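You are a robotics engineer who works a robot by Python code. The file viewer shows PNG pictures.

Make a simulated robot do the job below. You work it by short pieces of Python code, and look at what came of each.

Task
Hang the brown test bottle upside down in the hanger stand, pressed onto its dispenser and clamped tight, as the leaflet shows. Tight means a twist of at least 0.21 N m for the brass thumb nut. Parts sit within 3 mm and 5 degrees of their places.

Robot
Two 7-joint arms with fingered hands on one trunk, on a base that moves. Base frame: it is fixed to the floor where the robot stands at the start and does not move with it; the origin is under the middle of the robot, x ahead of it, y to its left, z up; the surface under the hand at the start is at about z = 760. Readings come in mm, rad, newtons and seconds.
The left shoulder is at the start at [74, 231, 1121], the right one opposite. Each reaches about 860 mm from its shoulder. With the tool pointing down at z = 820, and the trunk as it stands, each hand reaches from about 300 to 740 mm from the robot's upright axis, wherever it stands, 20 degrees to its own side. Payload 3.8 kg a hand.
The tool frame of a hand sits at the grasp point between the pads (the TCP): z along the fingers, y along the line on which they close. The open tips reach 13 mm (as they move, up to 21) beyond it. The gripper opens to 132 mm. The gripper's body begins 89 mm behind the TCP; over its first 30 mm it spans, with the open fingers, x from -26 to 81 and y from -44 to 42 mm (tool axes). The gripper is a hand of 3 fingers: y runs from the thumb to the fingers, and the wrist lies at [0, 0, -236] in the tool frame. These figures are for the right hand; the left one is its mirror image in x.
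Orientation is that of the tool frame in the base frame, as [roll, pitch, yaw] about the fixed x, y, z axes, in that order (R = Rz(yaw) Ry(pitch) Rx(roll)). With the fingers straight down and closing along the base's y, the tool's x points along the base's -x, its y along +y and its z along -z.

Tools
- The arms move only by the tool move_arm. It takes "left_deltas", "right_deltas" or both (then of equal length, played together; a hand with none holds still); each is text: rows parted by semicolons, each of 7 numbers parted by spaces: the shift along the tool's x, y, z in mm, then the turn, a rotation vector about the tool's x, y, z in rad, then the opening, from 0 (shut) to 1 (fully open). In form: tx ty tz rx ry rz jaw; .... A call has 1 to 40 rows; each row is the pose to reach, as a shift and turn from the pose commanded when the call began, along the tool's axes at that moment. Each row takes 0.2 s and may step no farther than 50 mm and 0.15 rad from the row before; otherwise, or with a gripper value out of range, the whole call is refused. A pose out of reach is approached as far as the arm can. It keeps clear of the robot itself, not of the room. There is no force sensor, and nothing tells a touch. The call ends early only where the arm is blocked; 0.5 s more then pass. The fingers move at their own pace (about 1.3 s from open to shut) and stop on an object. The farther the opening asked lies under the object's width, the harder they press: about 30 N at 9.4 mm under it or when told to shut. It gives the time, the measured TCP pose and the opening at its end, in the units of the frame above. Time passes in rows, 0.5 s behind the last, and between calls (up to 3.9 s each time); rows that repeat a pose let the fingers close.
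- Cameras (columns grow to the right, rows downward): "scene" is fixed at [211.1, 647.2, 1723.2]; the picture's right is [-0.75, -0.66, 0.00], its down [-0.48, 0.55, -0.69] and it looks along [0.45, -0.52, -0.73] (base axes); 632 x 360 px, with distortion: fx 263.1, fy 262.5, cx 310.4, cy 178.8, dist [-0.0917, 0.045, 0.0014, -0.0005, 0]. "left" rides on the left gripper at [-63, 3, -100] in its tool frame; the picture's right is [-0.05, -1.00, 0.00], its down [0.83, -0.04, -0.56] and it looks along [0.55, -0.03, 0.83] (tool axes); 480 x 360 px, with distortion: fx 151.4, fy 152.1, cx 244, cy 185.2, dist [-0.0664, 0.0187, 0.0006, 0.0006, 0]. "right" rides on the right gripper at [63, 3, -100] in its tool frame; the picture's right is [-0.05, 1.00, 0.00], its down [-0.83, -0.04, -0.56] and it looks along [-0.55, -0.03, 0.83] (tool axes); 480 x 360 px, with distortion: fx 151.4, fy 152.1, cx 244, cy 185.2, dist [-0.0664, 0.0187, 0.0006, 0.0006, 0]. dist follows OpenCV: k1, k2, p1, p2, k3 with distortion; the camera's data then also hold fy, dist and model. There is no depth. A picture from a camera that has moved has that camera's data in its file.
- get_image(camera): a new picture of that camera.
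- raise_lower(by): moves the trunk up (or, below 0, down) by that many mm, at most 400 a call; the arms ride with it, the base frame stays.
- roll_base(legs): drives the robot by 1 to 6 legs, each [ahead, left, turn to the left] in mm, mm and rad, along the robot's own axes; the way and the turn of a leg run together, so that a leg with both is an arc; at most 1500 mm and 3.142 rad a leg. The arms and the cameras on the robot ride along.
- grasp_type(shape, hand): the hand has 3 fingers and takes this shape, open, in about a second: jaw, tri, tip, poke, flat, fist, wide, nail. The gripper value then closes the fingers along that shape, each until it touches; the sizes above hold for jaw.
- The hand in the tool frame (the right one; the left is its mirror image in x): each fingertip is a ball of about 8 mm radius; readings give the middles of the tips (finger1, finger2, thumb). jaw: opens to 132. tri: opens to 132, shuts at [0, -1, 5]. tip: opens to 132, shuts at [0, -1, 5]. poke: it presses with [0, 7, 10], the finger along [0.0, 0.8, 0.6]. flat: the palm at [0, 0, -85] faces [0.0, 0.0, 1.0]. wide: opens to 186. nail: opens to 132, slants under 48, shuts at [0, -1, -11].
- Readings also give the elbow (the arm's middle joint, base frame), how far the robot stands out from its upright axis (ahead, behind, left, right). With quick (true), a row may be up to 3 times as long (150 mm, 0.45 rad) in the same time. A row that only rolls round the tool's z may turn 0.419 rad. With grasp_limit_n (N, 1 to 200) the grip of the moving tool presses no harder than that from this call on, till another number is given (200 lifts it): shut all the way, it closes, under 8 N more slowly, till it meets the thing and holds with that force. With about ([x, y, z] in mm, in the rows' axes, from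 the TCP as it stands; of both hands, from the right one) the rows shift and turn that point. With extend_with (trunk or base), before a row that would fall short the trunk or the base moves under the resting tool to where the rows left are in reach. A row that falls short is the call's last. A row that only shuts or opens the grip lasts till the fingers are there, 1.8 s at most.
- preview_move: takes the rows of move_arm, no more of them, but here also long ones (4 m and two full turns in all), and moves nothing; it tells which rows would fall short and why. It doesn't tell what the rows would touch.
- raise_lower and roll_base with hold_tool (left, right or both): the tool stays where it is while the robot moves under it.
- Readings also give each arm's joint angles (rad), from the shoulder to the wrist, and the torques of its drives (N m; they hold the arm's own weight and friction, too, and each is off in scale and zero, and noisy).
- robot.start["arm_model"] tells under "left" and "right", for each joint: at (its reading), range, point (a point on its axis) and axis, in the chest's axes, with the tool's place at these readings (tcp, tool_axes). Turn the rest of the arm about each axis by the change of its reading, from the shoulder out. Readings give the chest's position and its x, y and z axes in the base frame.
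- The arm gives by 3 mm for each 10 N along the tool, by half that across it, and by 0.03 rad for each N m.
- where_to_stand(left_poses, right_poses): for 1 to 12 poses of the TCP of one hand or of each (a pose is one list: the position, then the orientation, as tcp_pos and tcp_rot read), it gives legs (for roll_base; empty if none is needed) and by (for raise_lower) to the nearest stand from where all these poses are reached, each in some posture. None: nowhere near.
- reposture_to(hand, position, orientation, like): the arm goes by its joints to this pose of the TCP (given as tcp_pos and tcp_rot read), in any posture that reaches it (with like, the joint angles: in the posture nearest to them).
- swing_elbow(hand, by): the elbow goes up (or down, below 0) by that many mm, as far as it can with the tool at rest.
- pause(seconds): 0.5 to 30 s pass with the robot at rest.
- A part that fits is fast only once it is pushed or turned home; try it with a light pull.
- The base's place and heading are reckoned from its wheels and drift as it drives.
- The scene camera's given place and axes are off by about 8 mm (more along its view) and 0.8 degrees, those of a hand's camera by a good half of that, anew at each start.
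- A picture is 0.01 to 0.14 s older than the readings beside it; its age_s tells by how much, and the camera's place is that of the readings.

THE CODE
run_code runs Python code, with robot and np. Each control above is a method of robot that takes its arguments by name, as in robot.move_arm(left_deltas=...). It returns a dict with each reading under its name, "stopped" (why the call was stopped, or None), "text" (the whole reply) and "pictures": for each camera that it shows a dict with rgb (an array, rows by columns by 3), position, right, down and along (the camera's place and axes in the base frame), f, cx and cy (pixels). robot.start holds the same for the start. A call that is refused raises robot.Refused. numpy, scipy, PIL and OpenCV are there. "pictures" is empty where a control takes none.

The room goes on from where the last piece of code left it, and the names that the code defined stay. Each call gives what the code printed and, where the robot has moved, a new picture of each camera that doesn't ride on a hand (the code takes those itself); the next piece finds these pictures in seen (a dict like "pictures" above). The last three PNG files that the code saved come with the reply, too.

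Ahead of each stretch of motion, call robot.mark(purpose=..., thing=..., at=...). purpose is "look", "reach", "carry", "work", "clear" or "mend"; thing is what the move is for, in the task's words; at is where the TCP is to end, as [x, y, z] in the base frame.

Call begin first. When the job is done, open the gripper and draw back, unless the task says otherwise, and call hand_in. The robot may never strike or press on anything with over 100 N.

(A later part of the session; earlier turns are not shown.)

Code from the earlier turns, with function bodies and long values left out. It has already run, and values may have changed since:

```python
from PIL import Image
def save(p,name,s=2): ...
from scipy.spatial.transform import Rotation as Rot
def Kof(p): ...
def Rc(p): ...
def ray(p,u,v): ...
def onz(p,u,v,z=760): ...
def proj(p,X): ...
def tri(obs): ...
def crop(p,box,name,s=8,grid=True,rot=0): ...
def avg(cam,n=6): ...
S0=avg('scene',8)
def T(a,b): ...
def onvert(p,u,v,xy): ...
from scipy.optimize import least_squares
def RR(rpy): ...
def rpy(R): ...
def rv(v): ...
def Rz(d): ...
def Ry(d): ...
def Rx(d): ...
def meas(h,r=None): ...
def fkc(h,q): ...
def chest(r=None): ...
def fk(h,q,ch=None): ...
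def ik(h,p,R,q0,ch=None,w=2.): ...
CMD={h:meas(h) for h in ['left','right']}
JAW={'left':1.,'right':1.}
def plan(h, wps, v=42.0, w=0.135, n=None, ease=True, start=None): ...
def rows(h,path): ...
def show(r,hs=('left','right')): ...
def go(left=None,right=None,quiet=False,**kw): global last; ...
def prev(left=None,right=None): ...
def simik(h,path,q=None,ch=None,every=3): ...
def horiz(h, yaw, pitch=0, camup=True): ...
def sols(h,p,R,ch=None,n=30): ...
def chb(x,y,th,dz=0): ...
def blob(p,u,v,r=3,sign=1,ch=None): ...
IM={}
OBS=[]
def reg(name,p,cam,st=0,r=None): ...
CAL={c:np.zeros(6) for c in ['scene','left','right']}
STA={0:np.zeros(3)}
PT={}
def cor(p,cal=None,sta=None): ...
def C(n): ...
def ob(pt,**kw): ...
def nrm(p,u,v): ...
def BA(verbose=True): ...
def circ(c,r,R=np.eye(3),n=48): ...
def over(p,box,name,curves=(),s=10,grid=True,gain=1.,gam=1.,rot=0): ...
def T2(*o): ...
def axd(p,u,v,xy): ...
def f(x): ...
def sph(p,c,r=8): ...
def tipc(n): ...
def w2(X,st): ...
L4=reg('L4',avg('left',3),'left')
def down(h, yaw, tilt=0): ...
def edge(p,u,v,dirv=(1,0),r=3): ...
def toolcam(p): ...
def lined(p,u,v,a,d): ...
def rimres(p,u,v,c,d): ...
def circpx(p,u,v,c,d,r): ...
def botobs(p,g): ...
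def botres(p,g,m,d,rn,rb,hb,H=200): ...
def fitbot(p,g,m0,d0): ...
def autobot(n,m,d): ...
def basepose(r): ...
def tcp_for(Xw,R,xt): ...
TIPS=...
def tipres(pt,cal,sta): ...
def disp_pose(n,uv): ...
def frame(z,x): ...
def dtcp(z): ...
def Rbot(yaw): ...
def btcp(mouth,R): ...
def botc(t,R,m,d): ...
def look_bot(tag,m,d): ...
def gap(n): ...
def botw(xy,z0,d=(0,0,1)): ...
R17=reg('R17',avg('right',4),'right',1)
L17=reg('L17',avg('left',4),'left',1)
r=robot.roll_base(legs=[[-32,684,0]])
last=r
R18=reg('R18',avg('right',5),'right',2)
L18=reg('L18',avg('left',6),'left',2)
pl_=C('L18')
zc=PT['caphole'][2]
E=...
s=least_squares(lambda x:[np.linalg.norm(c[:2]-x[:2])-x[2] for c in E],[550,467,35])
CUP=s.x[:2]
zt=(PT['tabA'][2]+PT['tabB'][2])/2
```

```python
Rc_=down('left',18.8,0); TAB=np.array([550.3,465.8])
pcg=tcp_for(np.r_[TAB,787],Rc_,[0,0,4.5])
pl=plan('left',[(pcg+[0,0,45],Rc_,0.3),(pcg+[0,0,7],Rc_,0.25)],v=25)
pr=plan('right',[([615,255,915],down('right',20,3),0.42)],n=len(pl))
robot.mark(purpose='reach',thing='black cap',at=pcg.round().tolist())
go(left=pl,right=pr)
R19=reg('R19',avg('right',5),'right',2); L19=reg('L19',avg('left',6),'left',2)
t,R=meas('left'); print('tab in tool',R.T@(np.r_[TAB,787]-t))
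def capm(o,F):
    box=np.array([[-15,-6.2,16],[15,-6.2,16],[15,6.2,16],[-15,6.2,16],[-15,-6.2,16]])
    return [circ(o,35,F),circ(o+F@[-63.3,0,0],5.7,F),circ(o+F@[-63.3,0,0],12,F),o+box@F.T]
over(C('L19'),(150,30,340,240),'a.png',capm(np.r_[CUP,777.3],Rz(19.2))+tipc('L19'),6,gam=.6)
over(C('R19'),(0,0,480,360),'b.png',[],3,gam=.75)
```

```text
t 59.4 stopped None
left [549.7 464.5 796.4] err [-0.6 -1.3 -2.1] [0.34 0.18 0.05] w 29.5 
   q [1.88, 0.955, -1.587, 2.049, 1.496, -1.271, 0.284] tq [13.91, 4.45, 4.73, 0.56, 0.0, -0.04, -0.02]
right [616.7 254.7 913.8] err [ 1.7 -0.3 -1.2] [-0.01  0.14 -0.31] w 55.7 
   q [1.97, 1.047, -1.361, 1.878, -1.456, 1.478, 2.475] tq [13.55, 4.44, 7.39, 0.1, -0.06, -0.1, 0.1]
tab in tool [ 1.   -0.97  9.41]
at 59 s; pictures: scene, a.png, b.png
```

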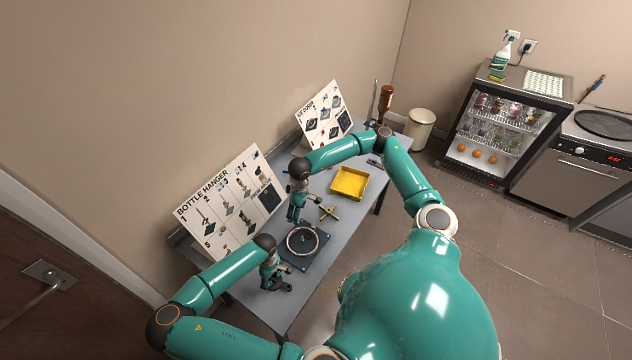

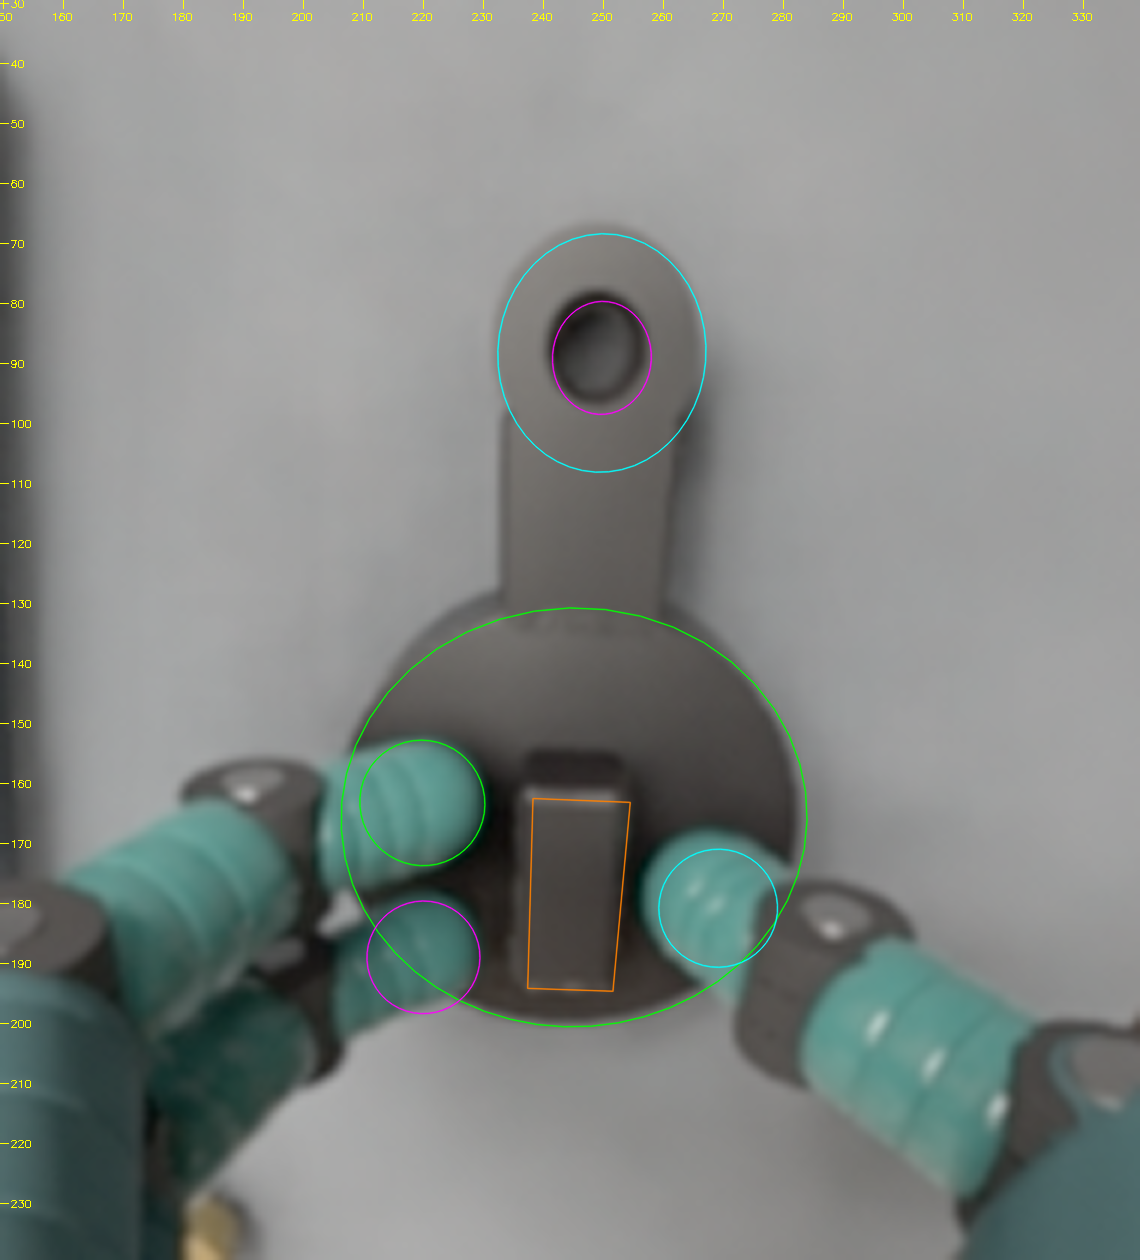

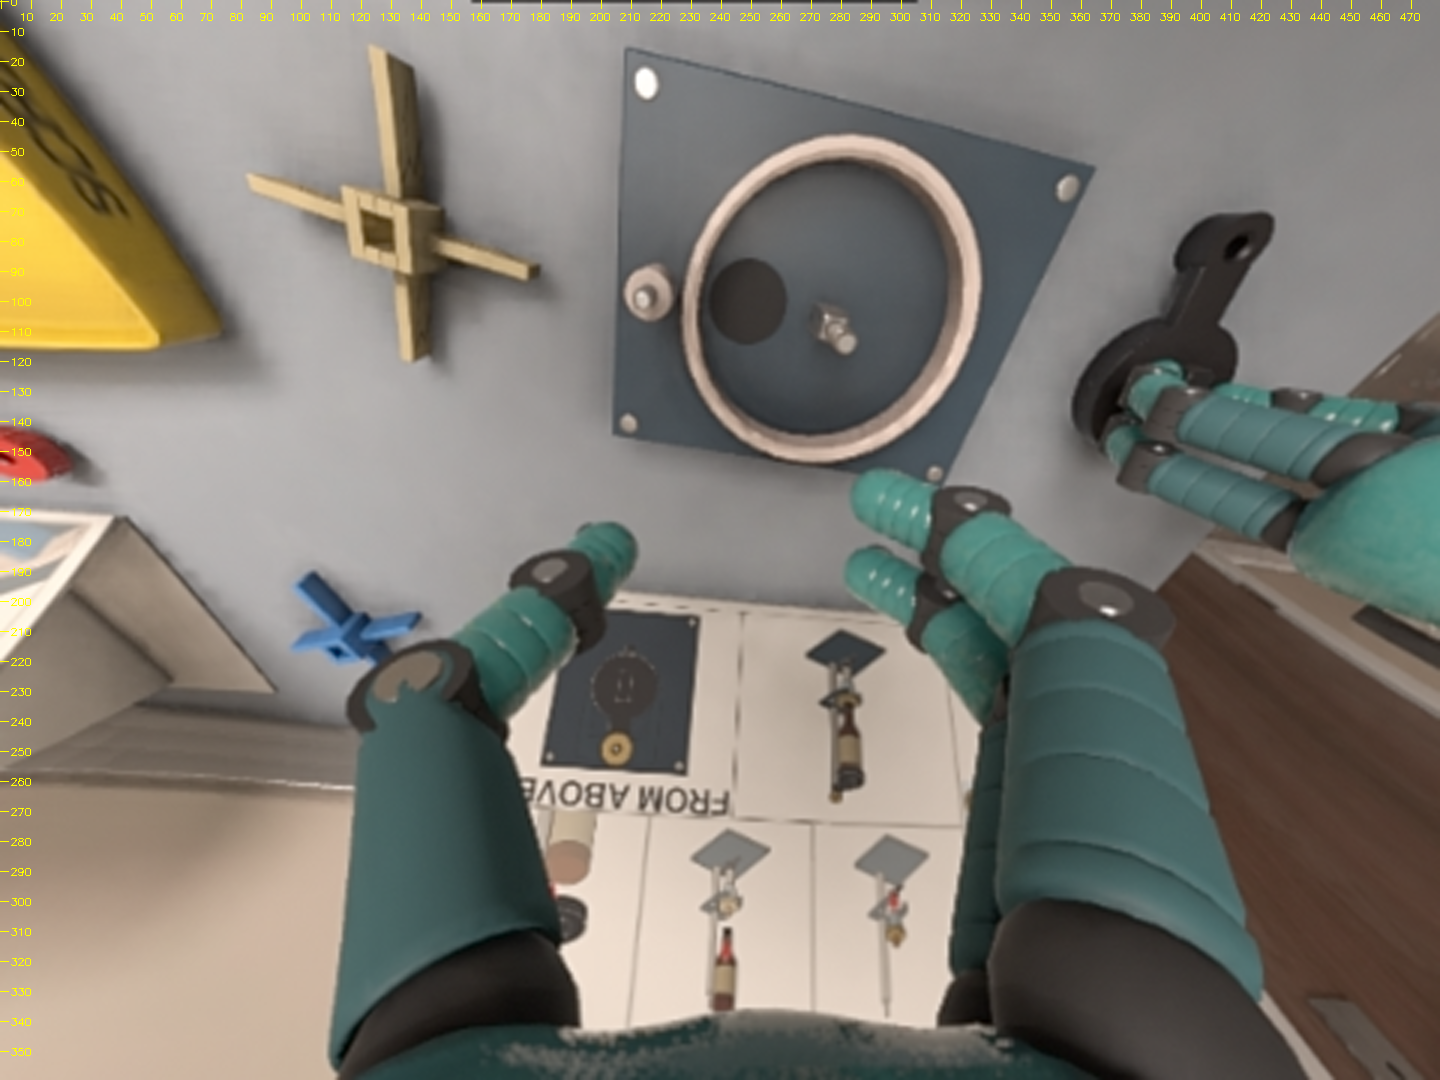

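```python
ob('caphole',L19=(249,87.3),R19=(412.3,81.7,1)); ob('tabA',L19=(236.7,161,.7)); ob('tabB',L19=(253.5,161.5,.7))
ob('iceFL',R19=blob(R19,355.5,62.3,5)); ob('iceBL',R19=blob(R19,311.3,157.3,3)); ob('iceFR',R19=blob(R19,215,27.3,6)); ob('iceBR',R19=blob(R19,209,141,3))
TIPS+= [('L19',[-12,22.7,4.7],(219.3,162.7)),('L19',[12,22.7,4.7],(219.6,188.5))]
BA(False)
for k in ['caphole','tabA','tabB','nut']: print(k,PT[k])
tf=(PT['tabA']+PT['tabB'])/2
print('tab foot',onvert(C('L19'),245.3,154.2,tf[:2]),'far',onz(C('L19'),244,194.3,tf[2]))
TAB=(tf+onz(C('L19'),244,194.3,tf[2]))[:2]/2; t,R=meas('left'); print(TAB,R.T@(np.r_[TAB,787]-t))
```

```text
caphole [489.84 444.   778.49]
tabA [537.68 453.76 793.54]
tabB [533.77 465.77 792.91]
nut [681.23 421.24 776.19]
tab foot [535.72 459.78 778.1 ] far [564.75 470.13 793.22]
[550.24 464.95] [ 0.66 -0.19  9.4 ]
at 59 s; pictures: none, as the robot has not moved
```

```python
p=CMD['left'][0]+[0.3,0.2,-4.6]
go(left=[(p,Rc_,0.22),(p,Rc_,0.0),(p,Rc_,0.0),(p,Rc_,0.0)],grasp_limit_n=25)
print(last['left_fingertips'])
L20=reg('L20',avg('left',6),'left',2)
over(C('L20'),(150,30,340,240),'a.png',capm(np.r_[TAB,778.2],Rz(19.2)),6,gam=.6)
```

```text
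t 61.0 stopped None
left [550.  465.9 791.7] err [-0.6 -0.1 -2.2] [0.34 0.18 0.05] w 9.9 
   q [1.871, 0.951, -1.59, 2.046, 1.485, -1.265, 0.284] tq [13.84, 4.38, 5.04, 0.44, 0.02, 0.04, 0.01]
[[-11.5, 12.6, 5.2], [12.5, 11.9, 5.5], [0.1, -13.1, 4.6]]
at 61 s; pictures: scene, a.png
```

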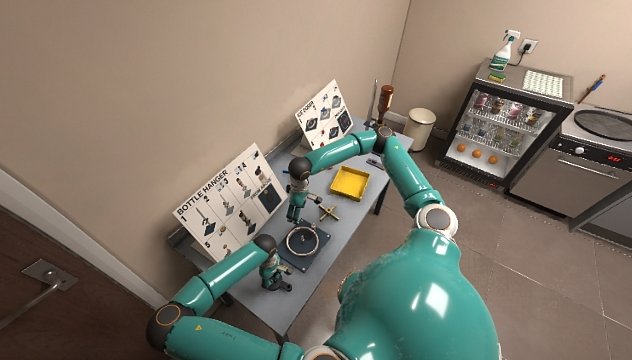

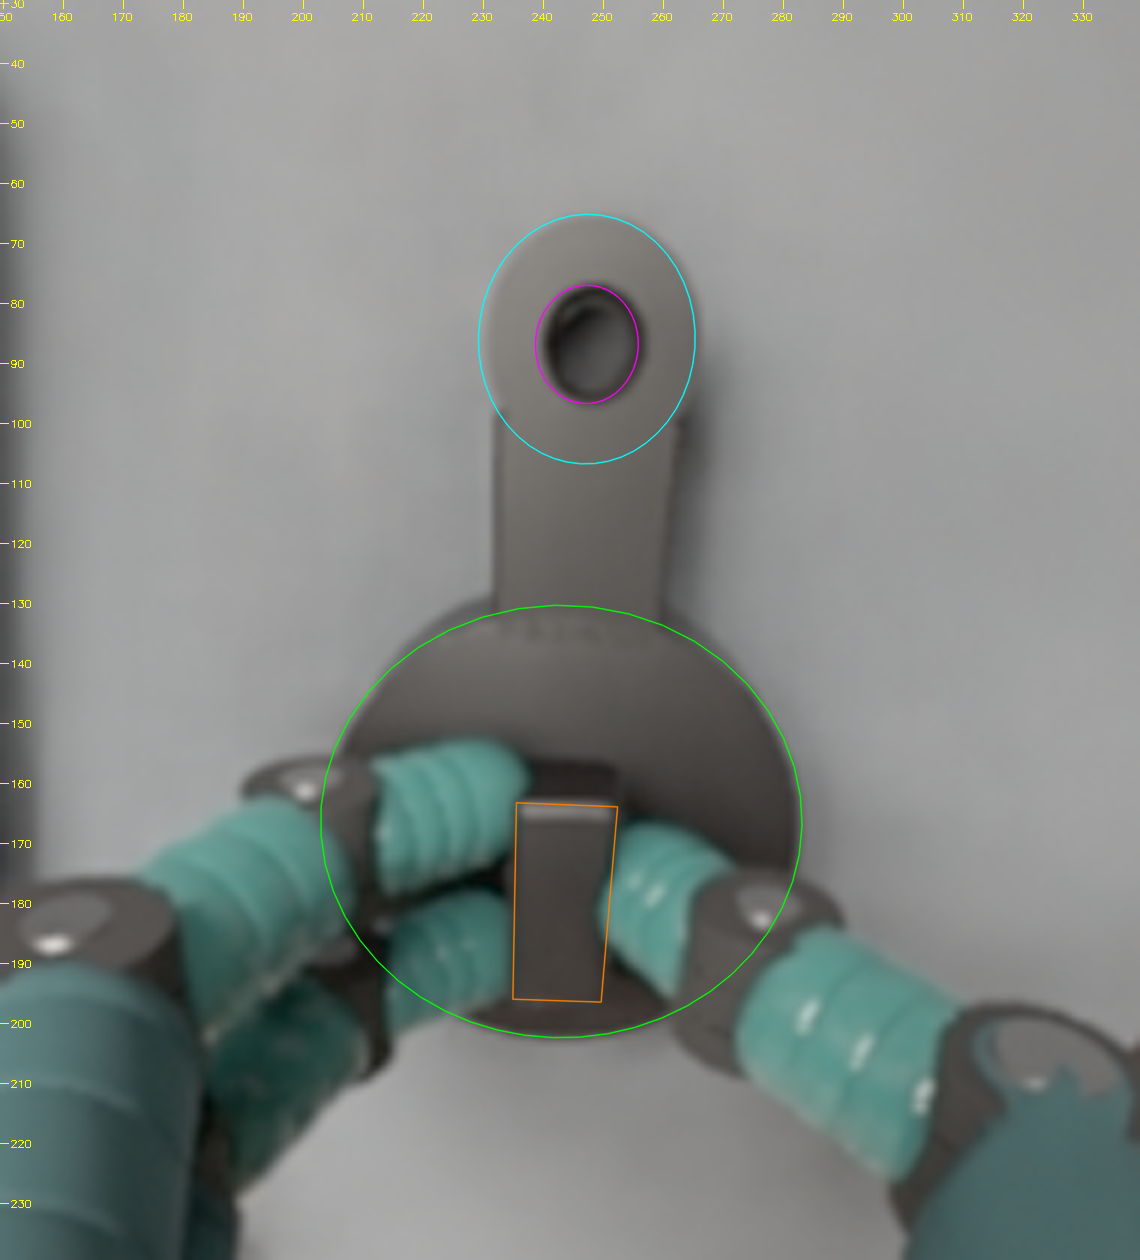

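```python
p20=C('L20'); t,R=meas('left')
hw=onz(p20,248.4,86.8,778.3); cw=(onz(p20,244.6,163.3,793.2)+onz(p20,243.3,196.3,793.2))/2; cw[2]=778.3
Fw=frame(np.array([0,0,1.]),cw-hw); CAPo=R.T@(cw-t); CAPF=R.T@Fw; HOLE=R.T@(hw-t); print(CAPo,HOLE,np.linalg.norm(cw-hw))
NUT=PT['nut'][:2].copy(); Rn=down('right',30,0)
p=CMD['left'][0]
pl=plan('left',[(p+[0,0,40],None),([548,520,930],down('left',55,0)),([555,585,1050],down('left',115,0))],n=16)
pr=plan('right',[([640,300,900],down('right',24,2),0.42),([675,400,850],Rn,0.4),(np.r_[NUT,812],Rn,0.38)],n=11)
pr=[(CMD['right'][0],CMD['right'][1],JAW['right'])]*5+pr
prev(left=pl,right=pr)
robot.mark(purpose='reach',thing='brass thumb nut',at=[681,421,776])
go(left=pl,right=pr)
R21=reg('R21',avg('right',5),'right',2); L21=reg('L21',avg('left',5),'left',2)
over(C('R21'),(170,90,320,210),'a.png',[circ(PT['nut'],16)]+tipc('R21'),9)
Image.fromarray(np.hstack([over(p,(190,55,300,210),None,(),6,gam=.6) for p in (L20,L21)])).save('b.png')
```

```text
[ 0.47  0.34 13.4 ] [-63.57   0.68  13.46] 64.03638238460553
every row is in reach
left fingertips at the last pose, as now bent (base frame): [[571.0, 577.0, 1044.0], [561.0, 599.0, 1044.0], [543.0, 578.0, 1045.0]]
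right fingertips at the last pose, as now bent (base frame): [[652.0, 444.0, 807.0], [673.0, 456.0, 807.0], [699.0, 387.0, 808.0]]
t 64.6 stopped None
left [ 554.1  582.6 1049.2] err [-0.9 -2.4 -0.8] [ 0.1   0.46 -0.01] w 10.0 
   q [2.316, 1.429, -1.433, 2.016, 2.051, -1.669, 1.553] tq [10.65, 0.09, 4.62, -2.53, -0.04, 0.06, -0.06]
right [683.4 419.4 812.8] err [ 2.17 -1.84  0.8 ] [0.01 0.27 0.06] w 50.5 
   q [1.934, 0.403, -1.443, 1.141, -1.538, 1.417, 2.178] tq [17.63, 4.72, 6.48, 0.79, 0.04, -0.07, 0.05]
at 65 s; pictures: scene, a.png, b.png
```

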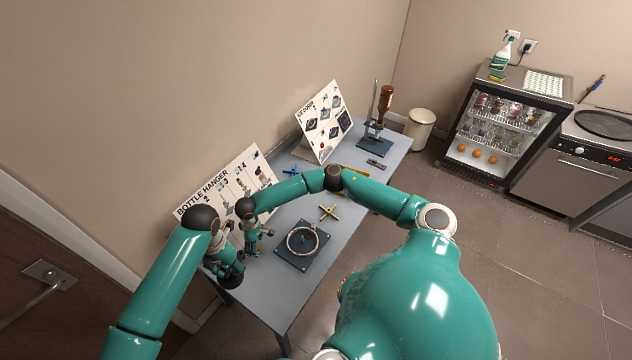

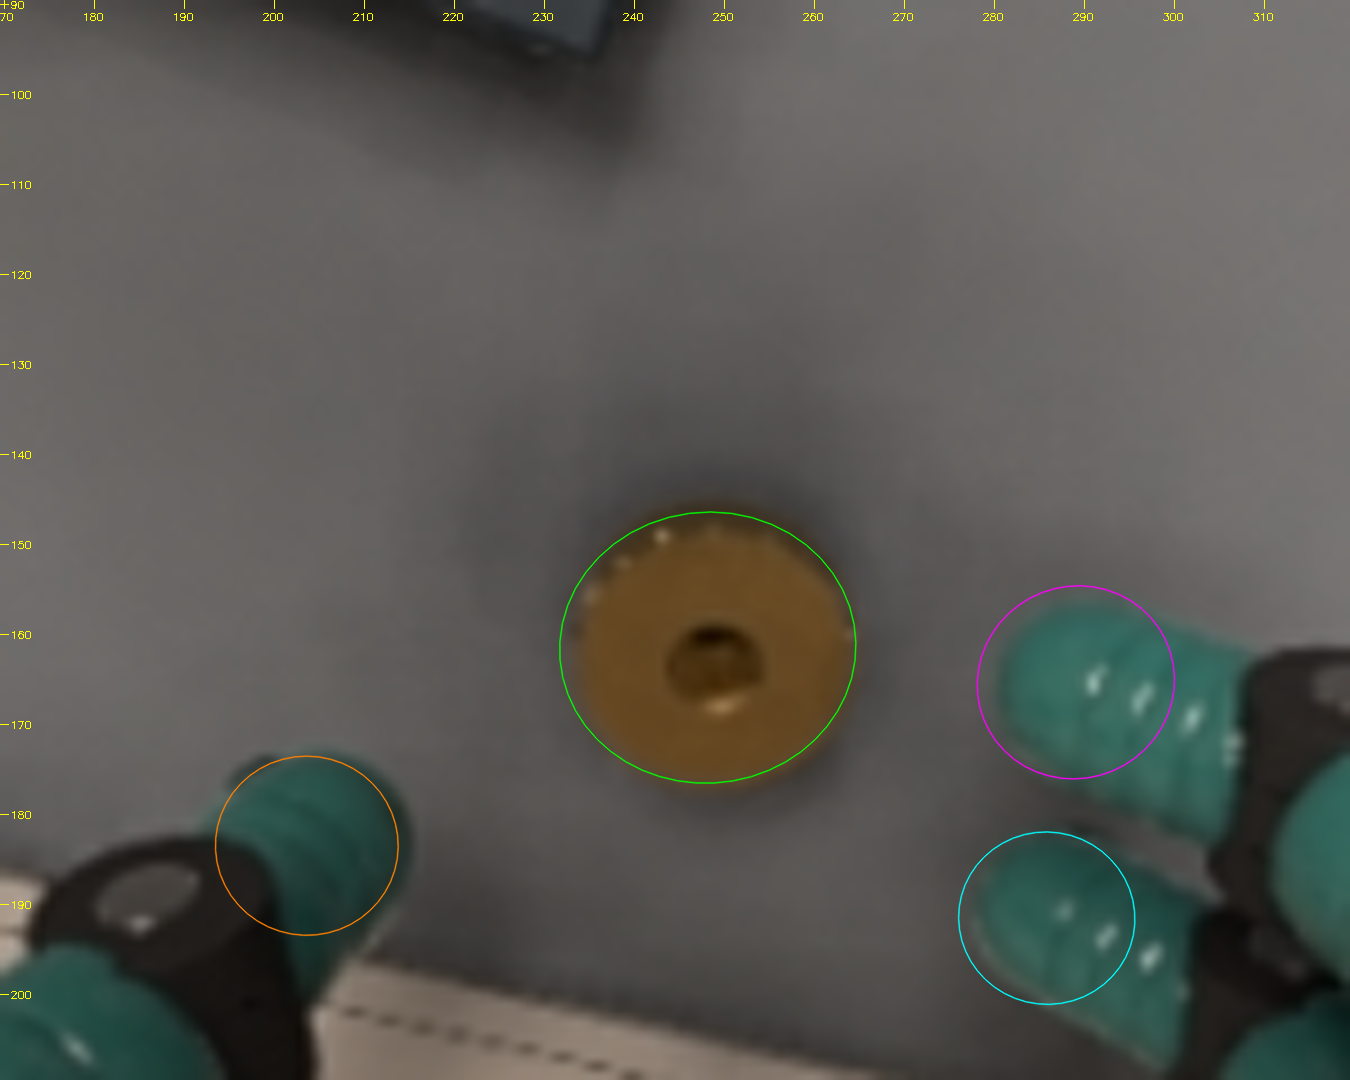

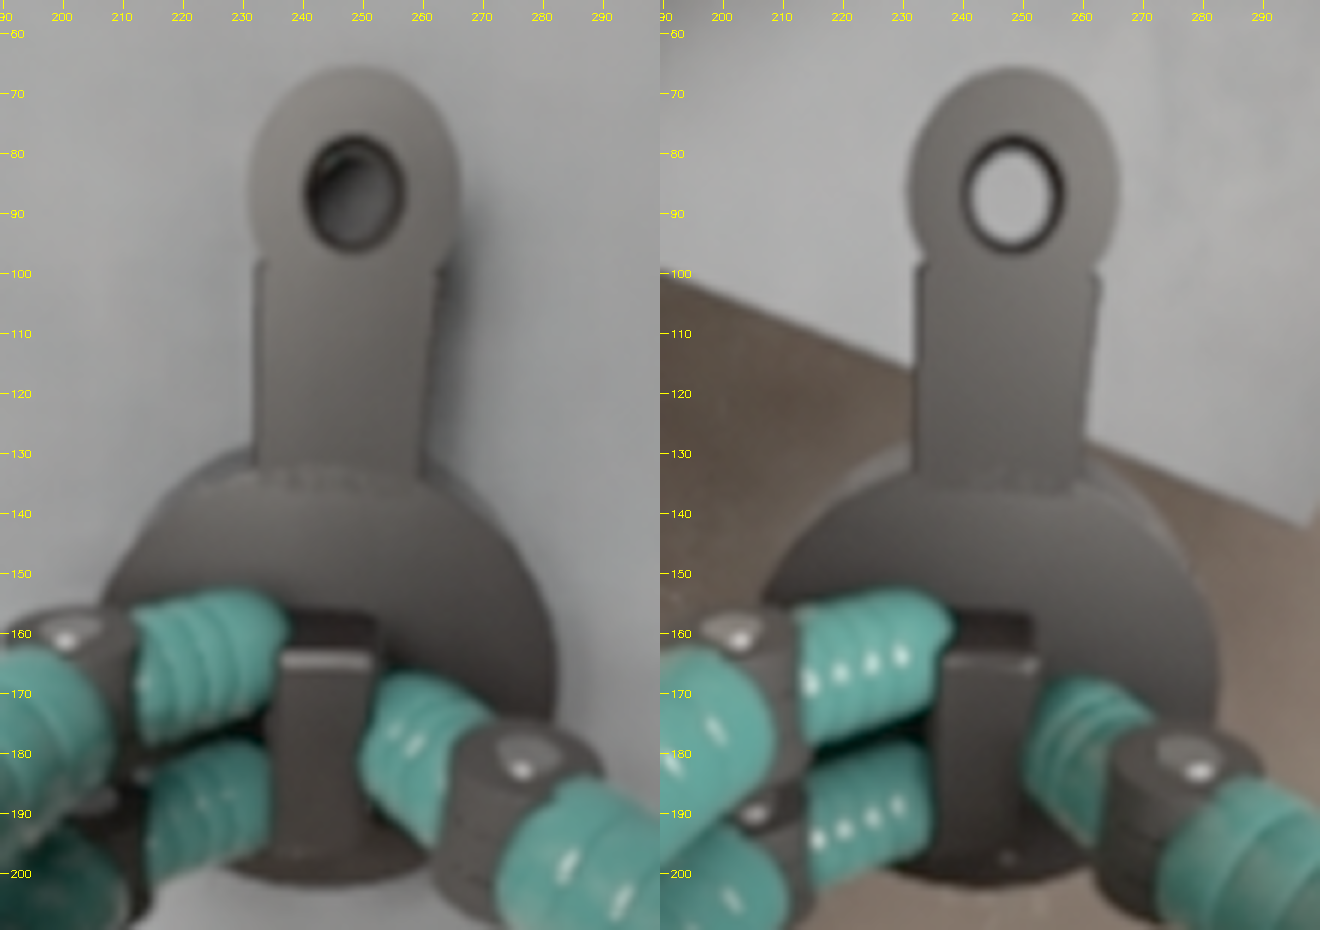

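```python
ob('nut',R21=(249,163.6))
BA(False); print(PT['nut'],PT['tblL'])
N=PT['nut']
def nutm(c,F=np.eye(3)): return [circ(c,15.7,F),circ(c-F[:,2]*8,15.7,F),circ(c,5,F)]
n0=rv([0,0,0])@N
a=over(C('L4'),(0,200,65,240),None,nutm(N),14,gam=.7); b=over(C('R18'),(355,160,395,185),None,nutm(N),20,gam=.9)
c=over(C('R21'),(225,138,272,183),None,nutm(N),12,gam=.6)
Image.fromarray(a).save('a.png');Image.fromarray(np.hstack([b,c[:500]])).save('b.png')
crop(L4,(0,200,65,240),'c.png',14)
```

```text
[681.88 422.2  775.88] [393.85 569.54 760.96]
at 65 s; pictures: a.png, b.png, c.png
```

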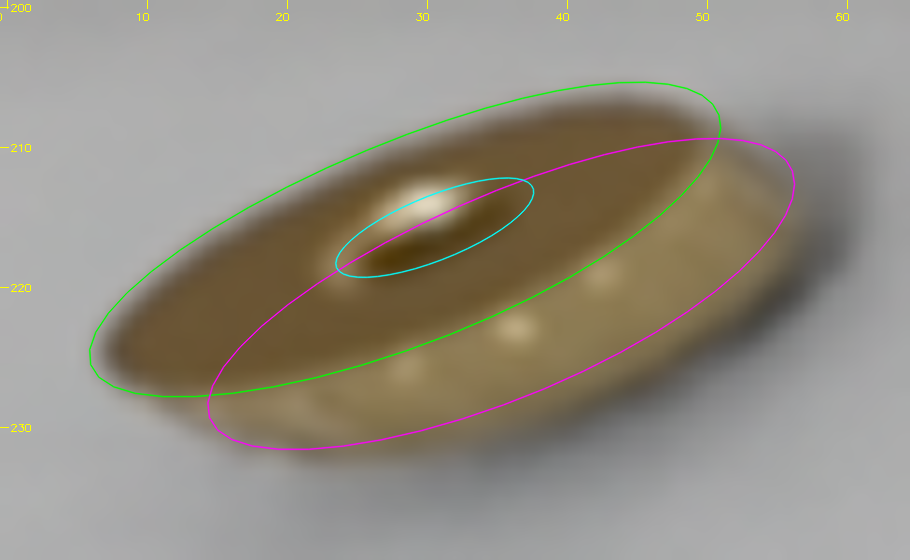

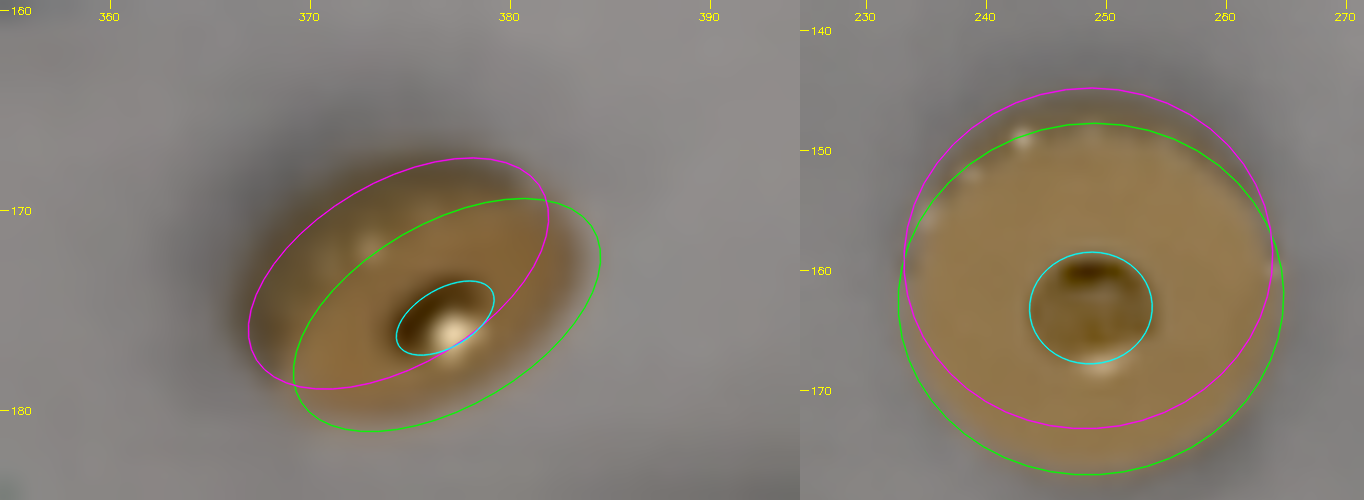

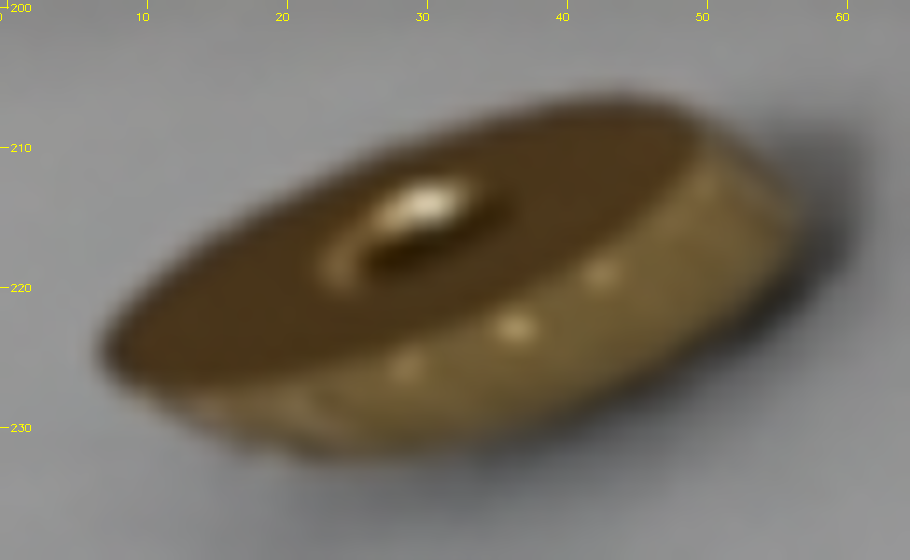

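```python
NUT=PT['nut'][:2].copy()
png_=tcp_for(np.r_[NUT,771],Rn,[0,1.7,4.5])
err=meas('right')[0]-CMD['right'][0]
go(right=plan('right',[(png_-0.7*err+[0,0,1],Rn,0.33)],v=16))
R22=reg('R22',avg('right',5),'right',2)
t,R=meas('right'); print('nut in tool',R.T@(np.r_[NUT,771]-t),last['right_fingertips'])
over(C('R22'),(185,135,315,215),'a.png',nutm(PT['nut'])+tipc('R22'),10,gam=.7)
```

```text
t 65.7 stopped None
right [682.5 420.6 776.6] err [ 1.28 -1.41  0.66] [0.07 0.17 0.06] w 42.2 
   q [1.883, 0.368, -1.47, 1.094, -1.571, 1.367, 2.159] tq [17.15, 4.22, 6.32, 0.78, 0.04, -0.07, 0.06]
nut in tool [-0.28  1.68  5.6 ] [[12.5, 30.6, 5.2], [-12.6, 30.3, 4.7], [0.8, -30.0, 3.9]]
at 66 s; pictures: scene, a.png
```

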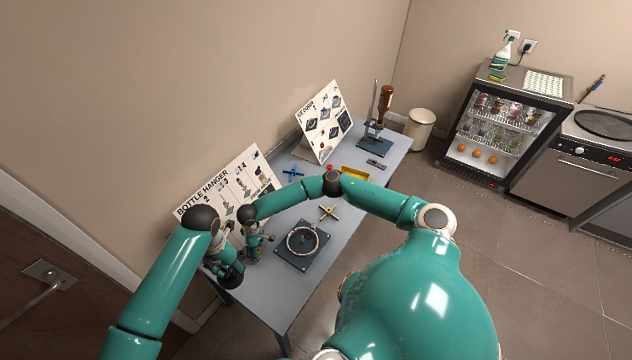

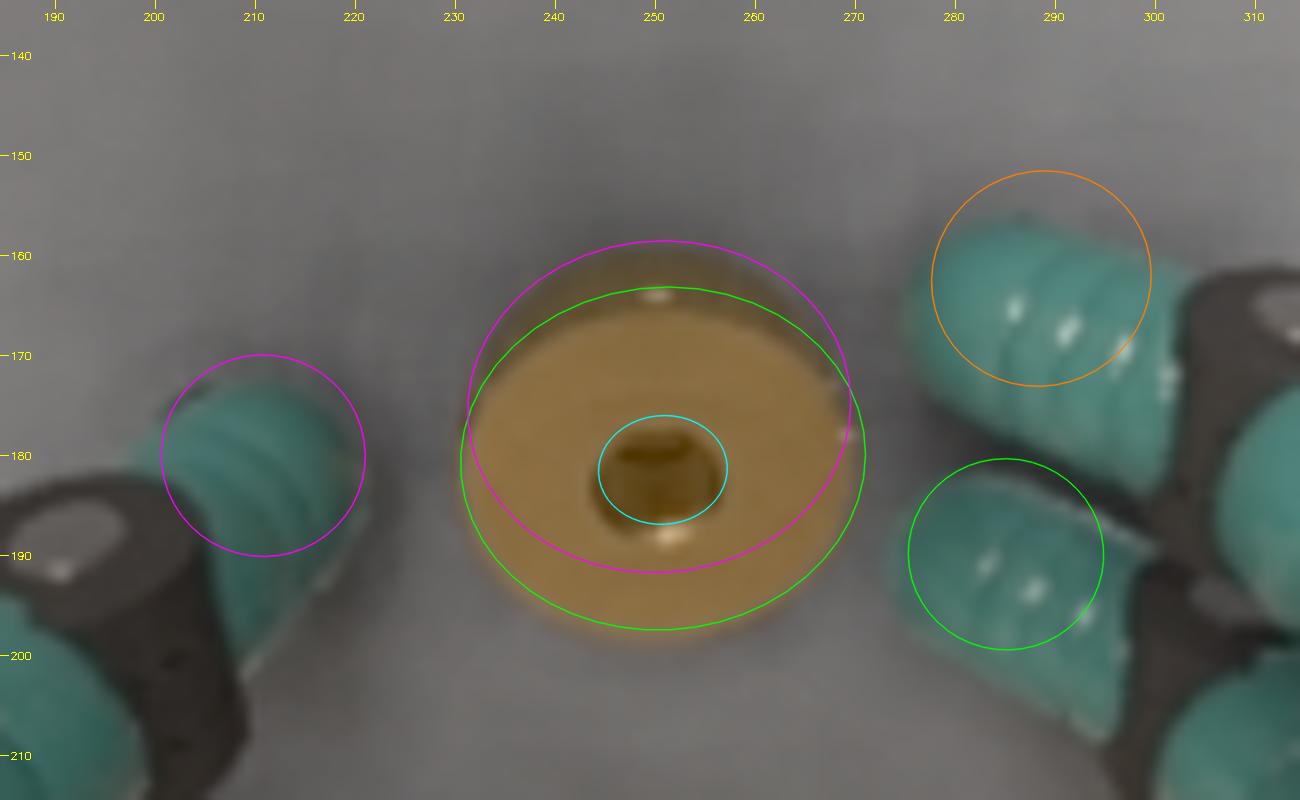

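```python
p=CMD['right'][0]+[0,0,-1.0]
go(right=[(p,Rn,0.30),(p,Rn,0.0),(p,Rn,0.0),(p,Rn,0.0)],grasp_limit_n=18)
print(last['right_fingertips'])
R23=reg('R23',avg('right',5),'right',2)
CT={}
for h in ('left','right'):
    qs=[toolcam(p) for p in IM.values() if p['cam']==h]
    pos=np.array([q['position'] for q in qs]); Rm=Rot.from_matrix([Rc(q) for q in qs]); M_=Rm.mean().as_matrix()
    print(h,pos.mean(0),pos.std(0),np.degrees((Rm*Rm.mean().inv()).as_rotvec().std(0)))
    CT[h]=dict(position=pos.mean(0),right=M_[:,0],down=M_[:,1],along=M_[:,2])
def TC(n):
    q=dict(IM[n]); q.update(CT[q['cam']]); return q
t,R=meas('right'); zt=(R.T@(PT['nut']-t))[2]; print(zt)
over(TC('R23'),(185,135,315,215),'a.png',nutm(np.array([0,1.7,zt]),np.diag([1,-1,-1.]))+[sph(TC('R23'),x) for x in R23['tips']],10,gam=.7)
```

```text
t 67.5 stopped None
right [681.8 419.6 775.8] err [ 0.58 -2.41  0.86] [0.13 0.07 0.06] w 22.9 
   q [1.881, 0.372, -1.471, 1.101, -1.573, 1.363, 2.164] tq [17.41, 4.22, 6.47, 0.61, 0.07, 0.03, 0.04]
[[12.1, 18.9, 5.3], [-12.4, 19.5, 5.0], [-0.2, -17.8, 3.1]]
left [ -62.7     3.75 -102.54] [0.67 0.86 0.71] [0.09 0.09 0.05]
right [ 64.29   0.69 -97.49] [1.06 0.67 0.61] [0.08 0.07 0.06]
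-0.07531305582073554
at 68 s; pictures: scene, a.png
```

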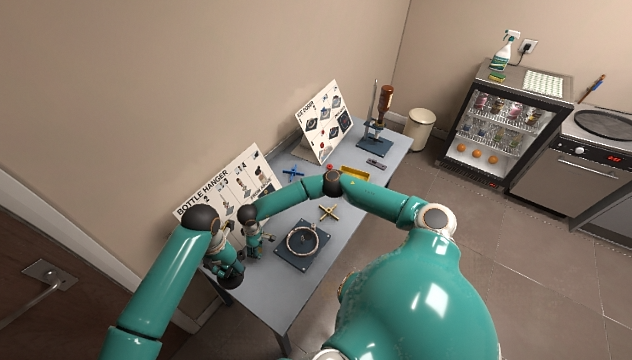

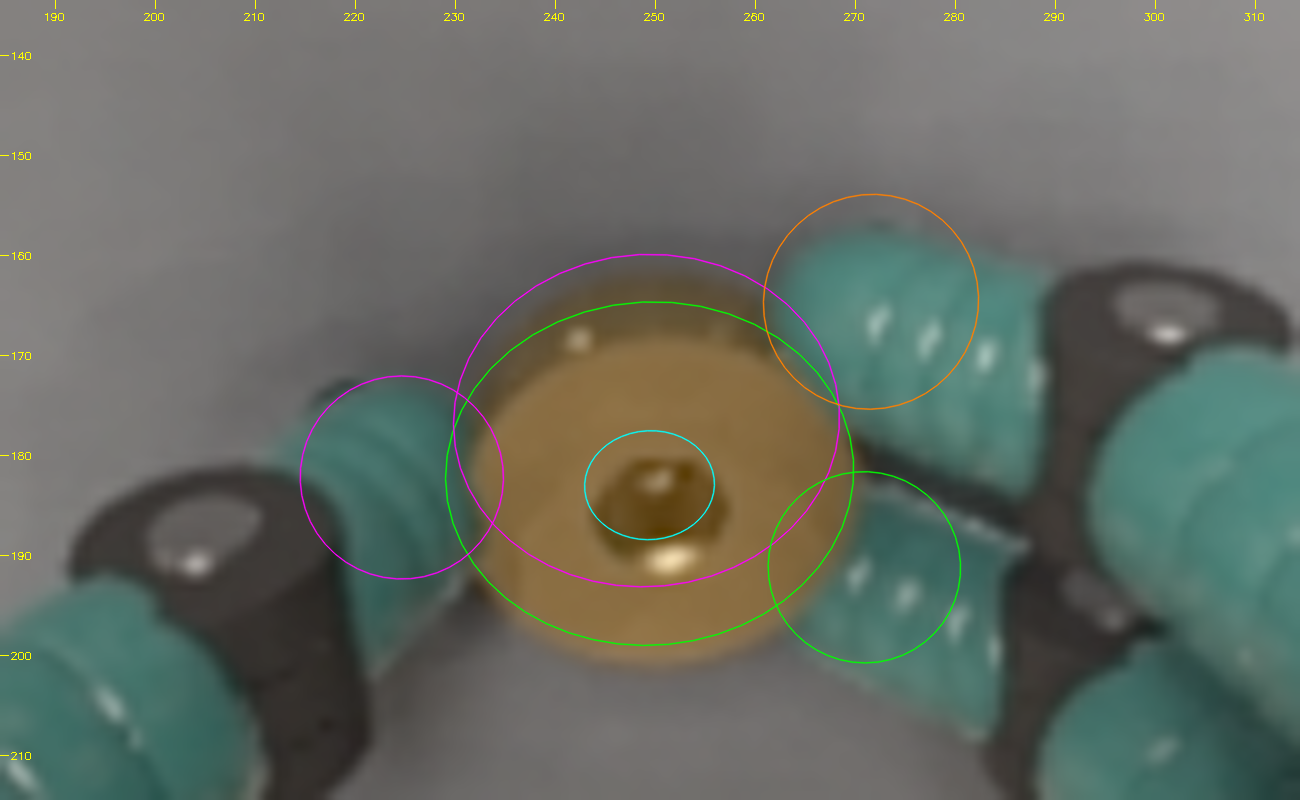

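```python
p=CMD['right'][0]
pr=plan('right',[(p+[0,0,35],None),([630,340,900],down('right',70,0)),([570,220,1000],down('right',120,0)),([535,140,1075],down('right',160,0))])
pl=plan('left',[([560,570,1060],down('left',135,0)),([573,495,1085],down('left',165,0))],n=len(pr))
print(len(pr)); prev(left=pl,right=pr)
robot.mark(purpose='carry',thing='black cap and brass thumb nut',at=[645,-350,1165])
go(left=pl,right=pr)
R24=reg('R24',avg('right',4),'right',2)
Image.fromarray(np.hstack([over(p,(200,140,300,215),None,(),8,gam=.7) for p in (R23,R24)])).save('b.png')
print(last['stands out'],last['trunk travel left (down, up)'])
```

```text
20
every row is in reach
left fingertips at the last pose, as now bent (base frame): [[588.0, 502.0, 1079.0], [565.0, 508.0, 1079.0], [570.0, 480.0, 1081.0]]
right fingertips at the last pose, as now bent (base frame): [[539.0, 116.0, 1070.0], [516.0, 124.0, 1070.0], [540.0, 155.0, 1072.0]]
t 72.0 stopped None
left [ 572.9  493.6 1082.6] err [-0.1 -1.4 -2.4] [ 0.19  0.13 -0.1 ] w 9.8 
   q [2.447, 1.148, -1.508, 1.826, 2.114, -1.637, 2.519] tq [13.01, 1.04, 4.76, -2.82, 0.09, -0.1, -0.03]
right [ 533.4  137.2 1075.3] err [-1.6 -2.8  0.3] [-0.01  0.25  0.29] w 22.4 
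   q [1.995, 1.421, -0.962, 2.012, -1.114, 1.885, -0.077] tq [11.07, 2.52, 6.12, -1.16, 0.07, 0.08, 0.09]
[527.0, 280.0, 457.0, 545.0] [-401.0, 81.0]
at 72 s; pictures: scene, b.png
```

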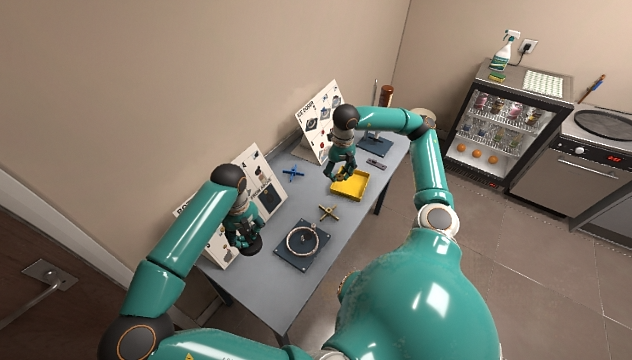

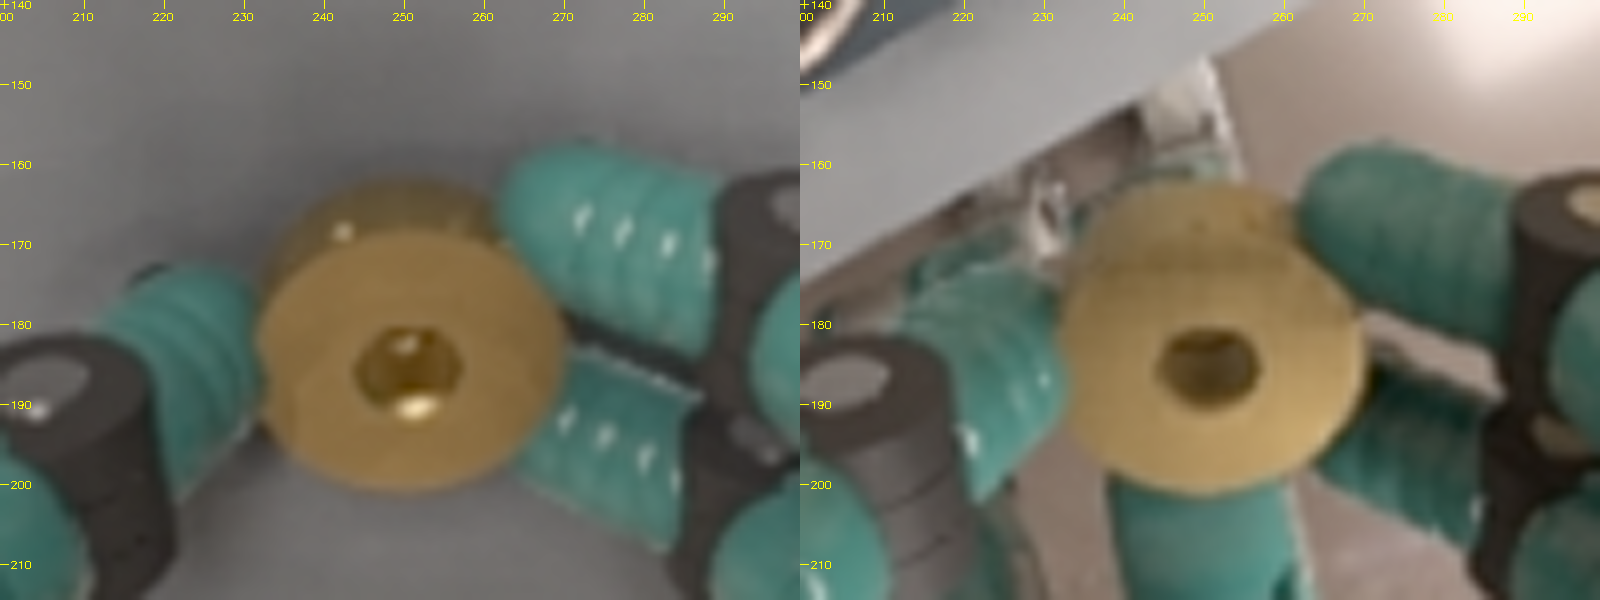

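```python
r=robot.raise_lower(by=78); last=r; print(r['stopped'],r['chest position'],r['chest axes'],r['trunk travel left (down, up)'],r['robot x, y, heading'],r['stands out'])
for h in ['left','right']: CMD[h]=meas(h)
show(r)
def chto(x,y,th):
    b=basepose(last); c,Cc=chest(); Q=rv([0,0,np.radians(th)-b[2]]); return Q@(c-[b[0],b[1],0])+[x,y,0],Q@Cc
for bx,by,th in [(205,-470,0),(205,-530,0),(220,-480,10),(220,-500,15),(230,-540,15)]:
    ch=chto(bx,by,th)
    ql,e=ik('left',np.array([694,-453,1140]),down('left',187.4),np.array(last['left_joint angles'])+[0,0,0,0,0,0,.3],ch,w=.3)
    qr,e2=ik('right',np.array([757,-445,1150]),down('right',160),np.array(last['right_joint angles']),ch,w=.3)
    print(bx,by,th,ql,round(e,1),'|',qr,round(e2,1))
```

```text
None [118.8, 375.8, 1182.6] [[0.9908, -0.0152, -0.1341], [0.0154, 0.9999, 0.0001], [0.1341, -0.0022, 0.991]] [-479.0, 3.0] [131.1, 375.0, -0.017] [529.0, 280.0, 441.0, 529.0]
t 73.5 stopped None
left [ 574.6  493.8 1159.9] err [0. 0. 0.] [0. 0. 0.] w 9.8 
   q [1.881, 0.953, -1.133, 1.623, 1.915, -1.838, 2.473] tq [15.94, 4.23, 4.95, -1.11, 0.02, -0.04, 0.01]
right [ 536.1  137.9 1151.3] err [0. 0. 0.] [0. 0. 0.] w 22.4 
   q [1.58, 1.18, -0.789, 1.829, -1.278, 1.998, -0.145] tq [12.82, 4.84, 6.56, -0.19, 0.11, 0.12, -0.01]
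205 -470 0 [ 1.95  0.6  -1.21  1.25  1.83 -1.79  2.81] 0.0 | [ 2.    0.26 -1.08  0.59 -1.56  1.89 -0.44] 0.0
205 -530 0 [ 1.9   0.76 -1.2   1.38  1.83 -1.8   2.78] 0.0 | [ 2.15  0.02 -1.49  0.19 -1.18  1.8  -0.58] 11.8
220 -480 10 [ 2.01  0.41 -1.21  1.12  1.83 -1.78  2.7 ] 0.0 | [ 1.86  0.57 -1.02  1.06 -1.52  1.93 -0.12] 0.0
220 -500 15 [ 2.03  0.35 -1.21  1.05  1.82 -1.78  2.61] 0.0 | [ 1.83  0.64 -1.01  1.13 -1.51  1.94 -0.04] 0.0
230 -540 15 [ 1.99  0.47 -1.2   1.2   1.83 -1.78  2.63] 0.0 | [ 1.87  0.54 -1.02  1.03 -1.52  1.93 -0.03] 0.0
at 73 s; pictures: scene
```

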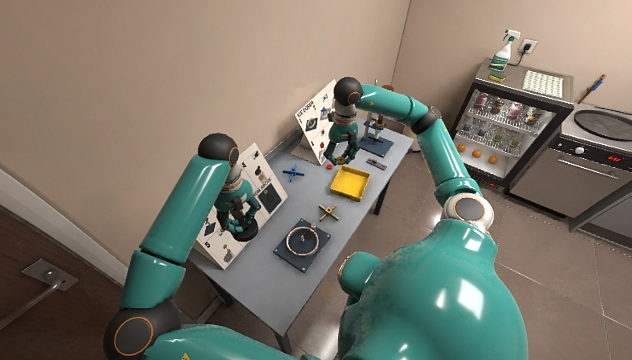

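```python
robot.mark(purpose='carry',thing='black cap and brass thumb nut',at=[635,-287,1160])
r=robot.roll_base(legs=[[18,-876,0.209]]); last=r; print(r['stopped'],r['robot x, y, heading'])
for h in ['left','right']: CMD[h]=meas(h)
show(r)
STA[3]=np.zeros(3)
R25=reg('R25',avg('right',5),'right',3); L25=reg('L25',avg('left',6),'left',3)
over(C('L25'),(0,0,480,360),'a.png',[PT[k] for k in ['stFL','stFR','stBL','stBR','plhole','posttop','postsh','red']],3,gam=.85); over(C('R25'),(0,0,480,360),'b.png',[PT[k] for k in ['stFL','stFR','stBL','stBR','plhole','posttop','postsh','tblR']],3,gam=.85)
```

```text
None [226.1, -512.1, 0.188]
t 81.7 stopped None
left [ 633.3 -304.1 1163. ] err [0. 0. 0.] [0. 0. 0.] w 9.8 
   q [1.887, 0.955, -1.133, 1.625, 1.915, -1.838, 2.475] tq [15.49, 4.0, 5.07, -1.49, 0.07, -0.03, 0.02]
right [ 667.7 -660.4 1152.3] err [0. 0. 0.] [0. 0. 0.] w 21.7 
   q [1.581, 1.185, -0.787, 1.834, -1.276, 1.998, -0.145] tq [12.83, 4.53, 6.69, -0.49, 0.04, 0.07, 0.06]
at 82 s; pictures: scene, a.png, b.png
```

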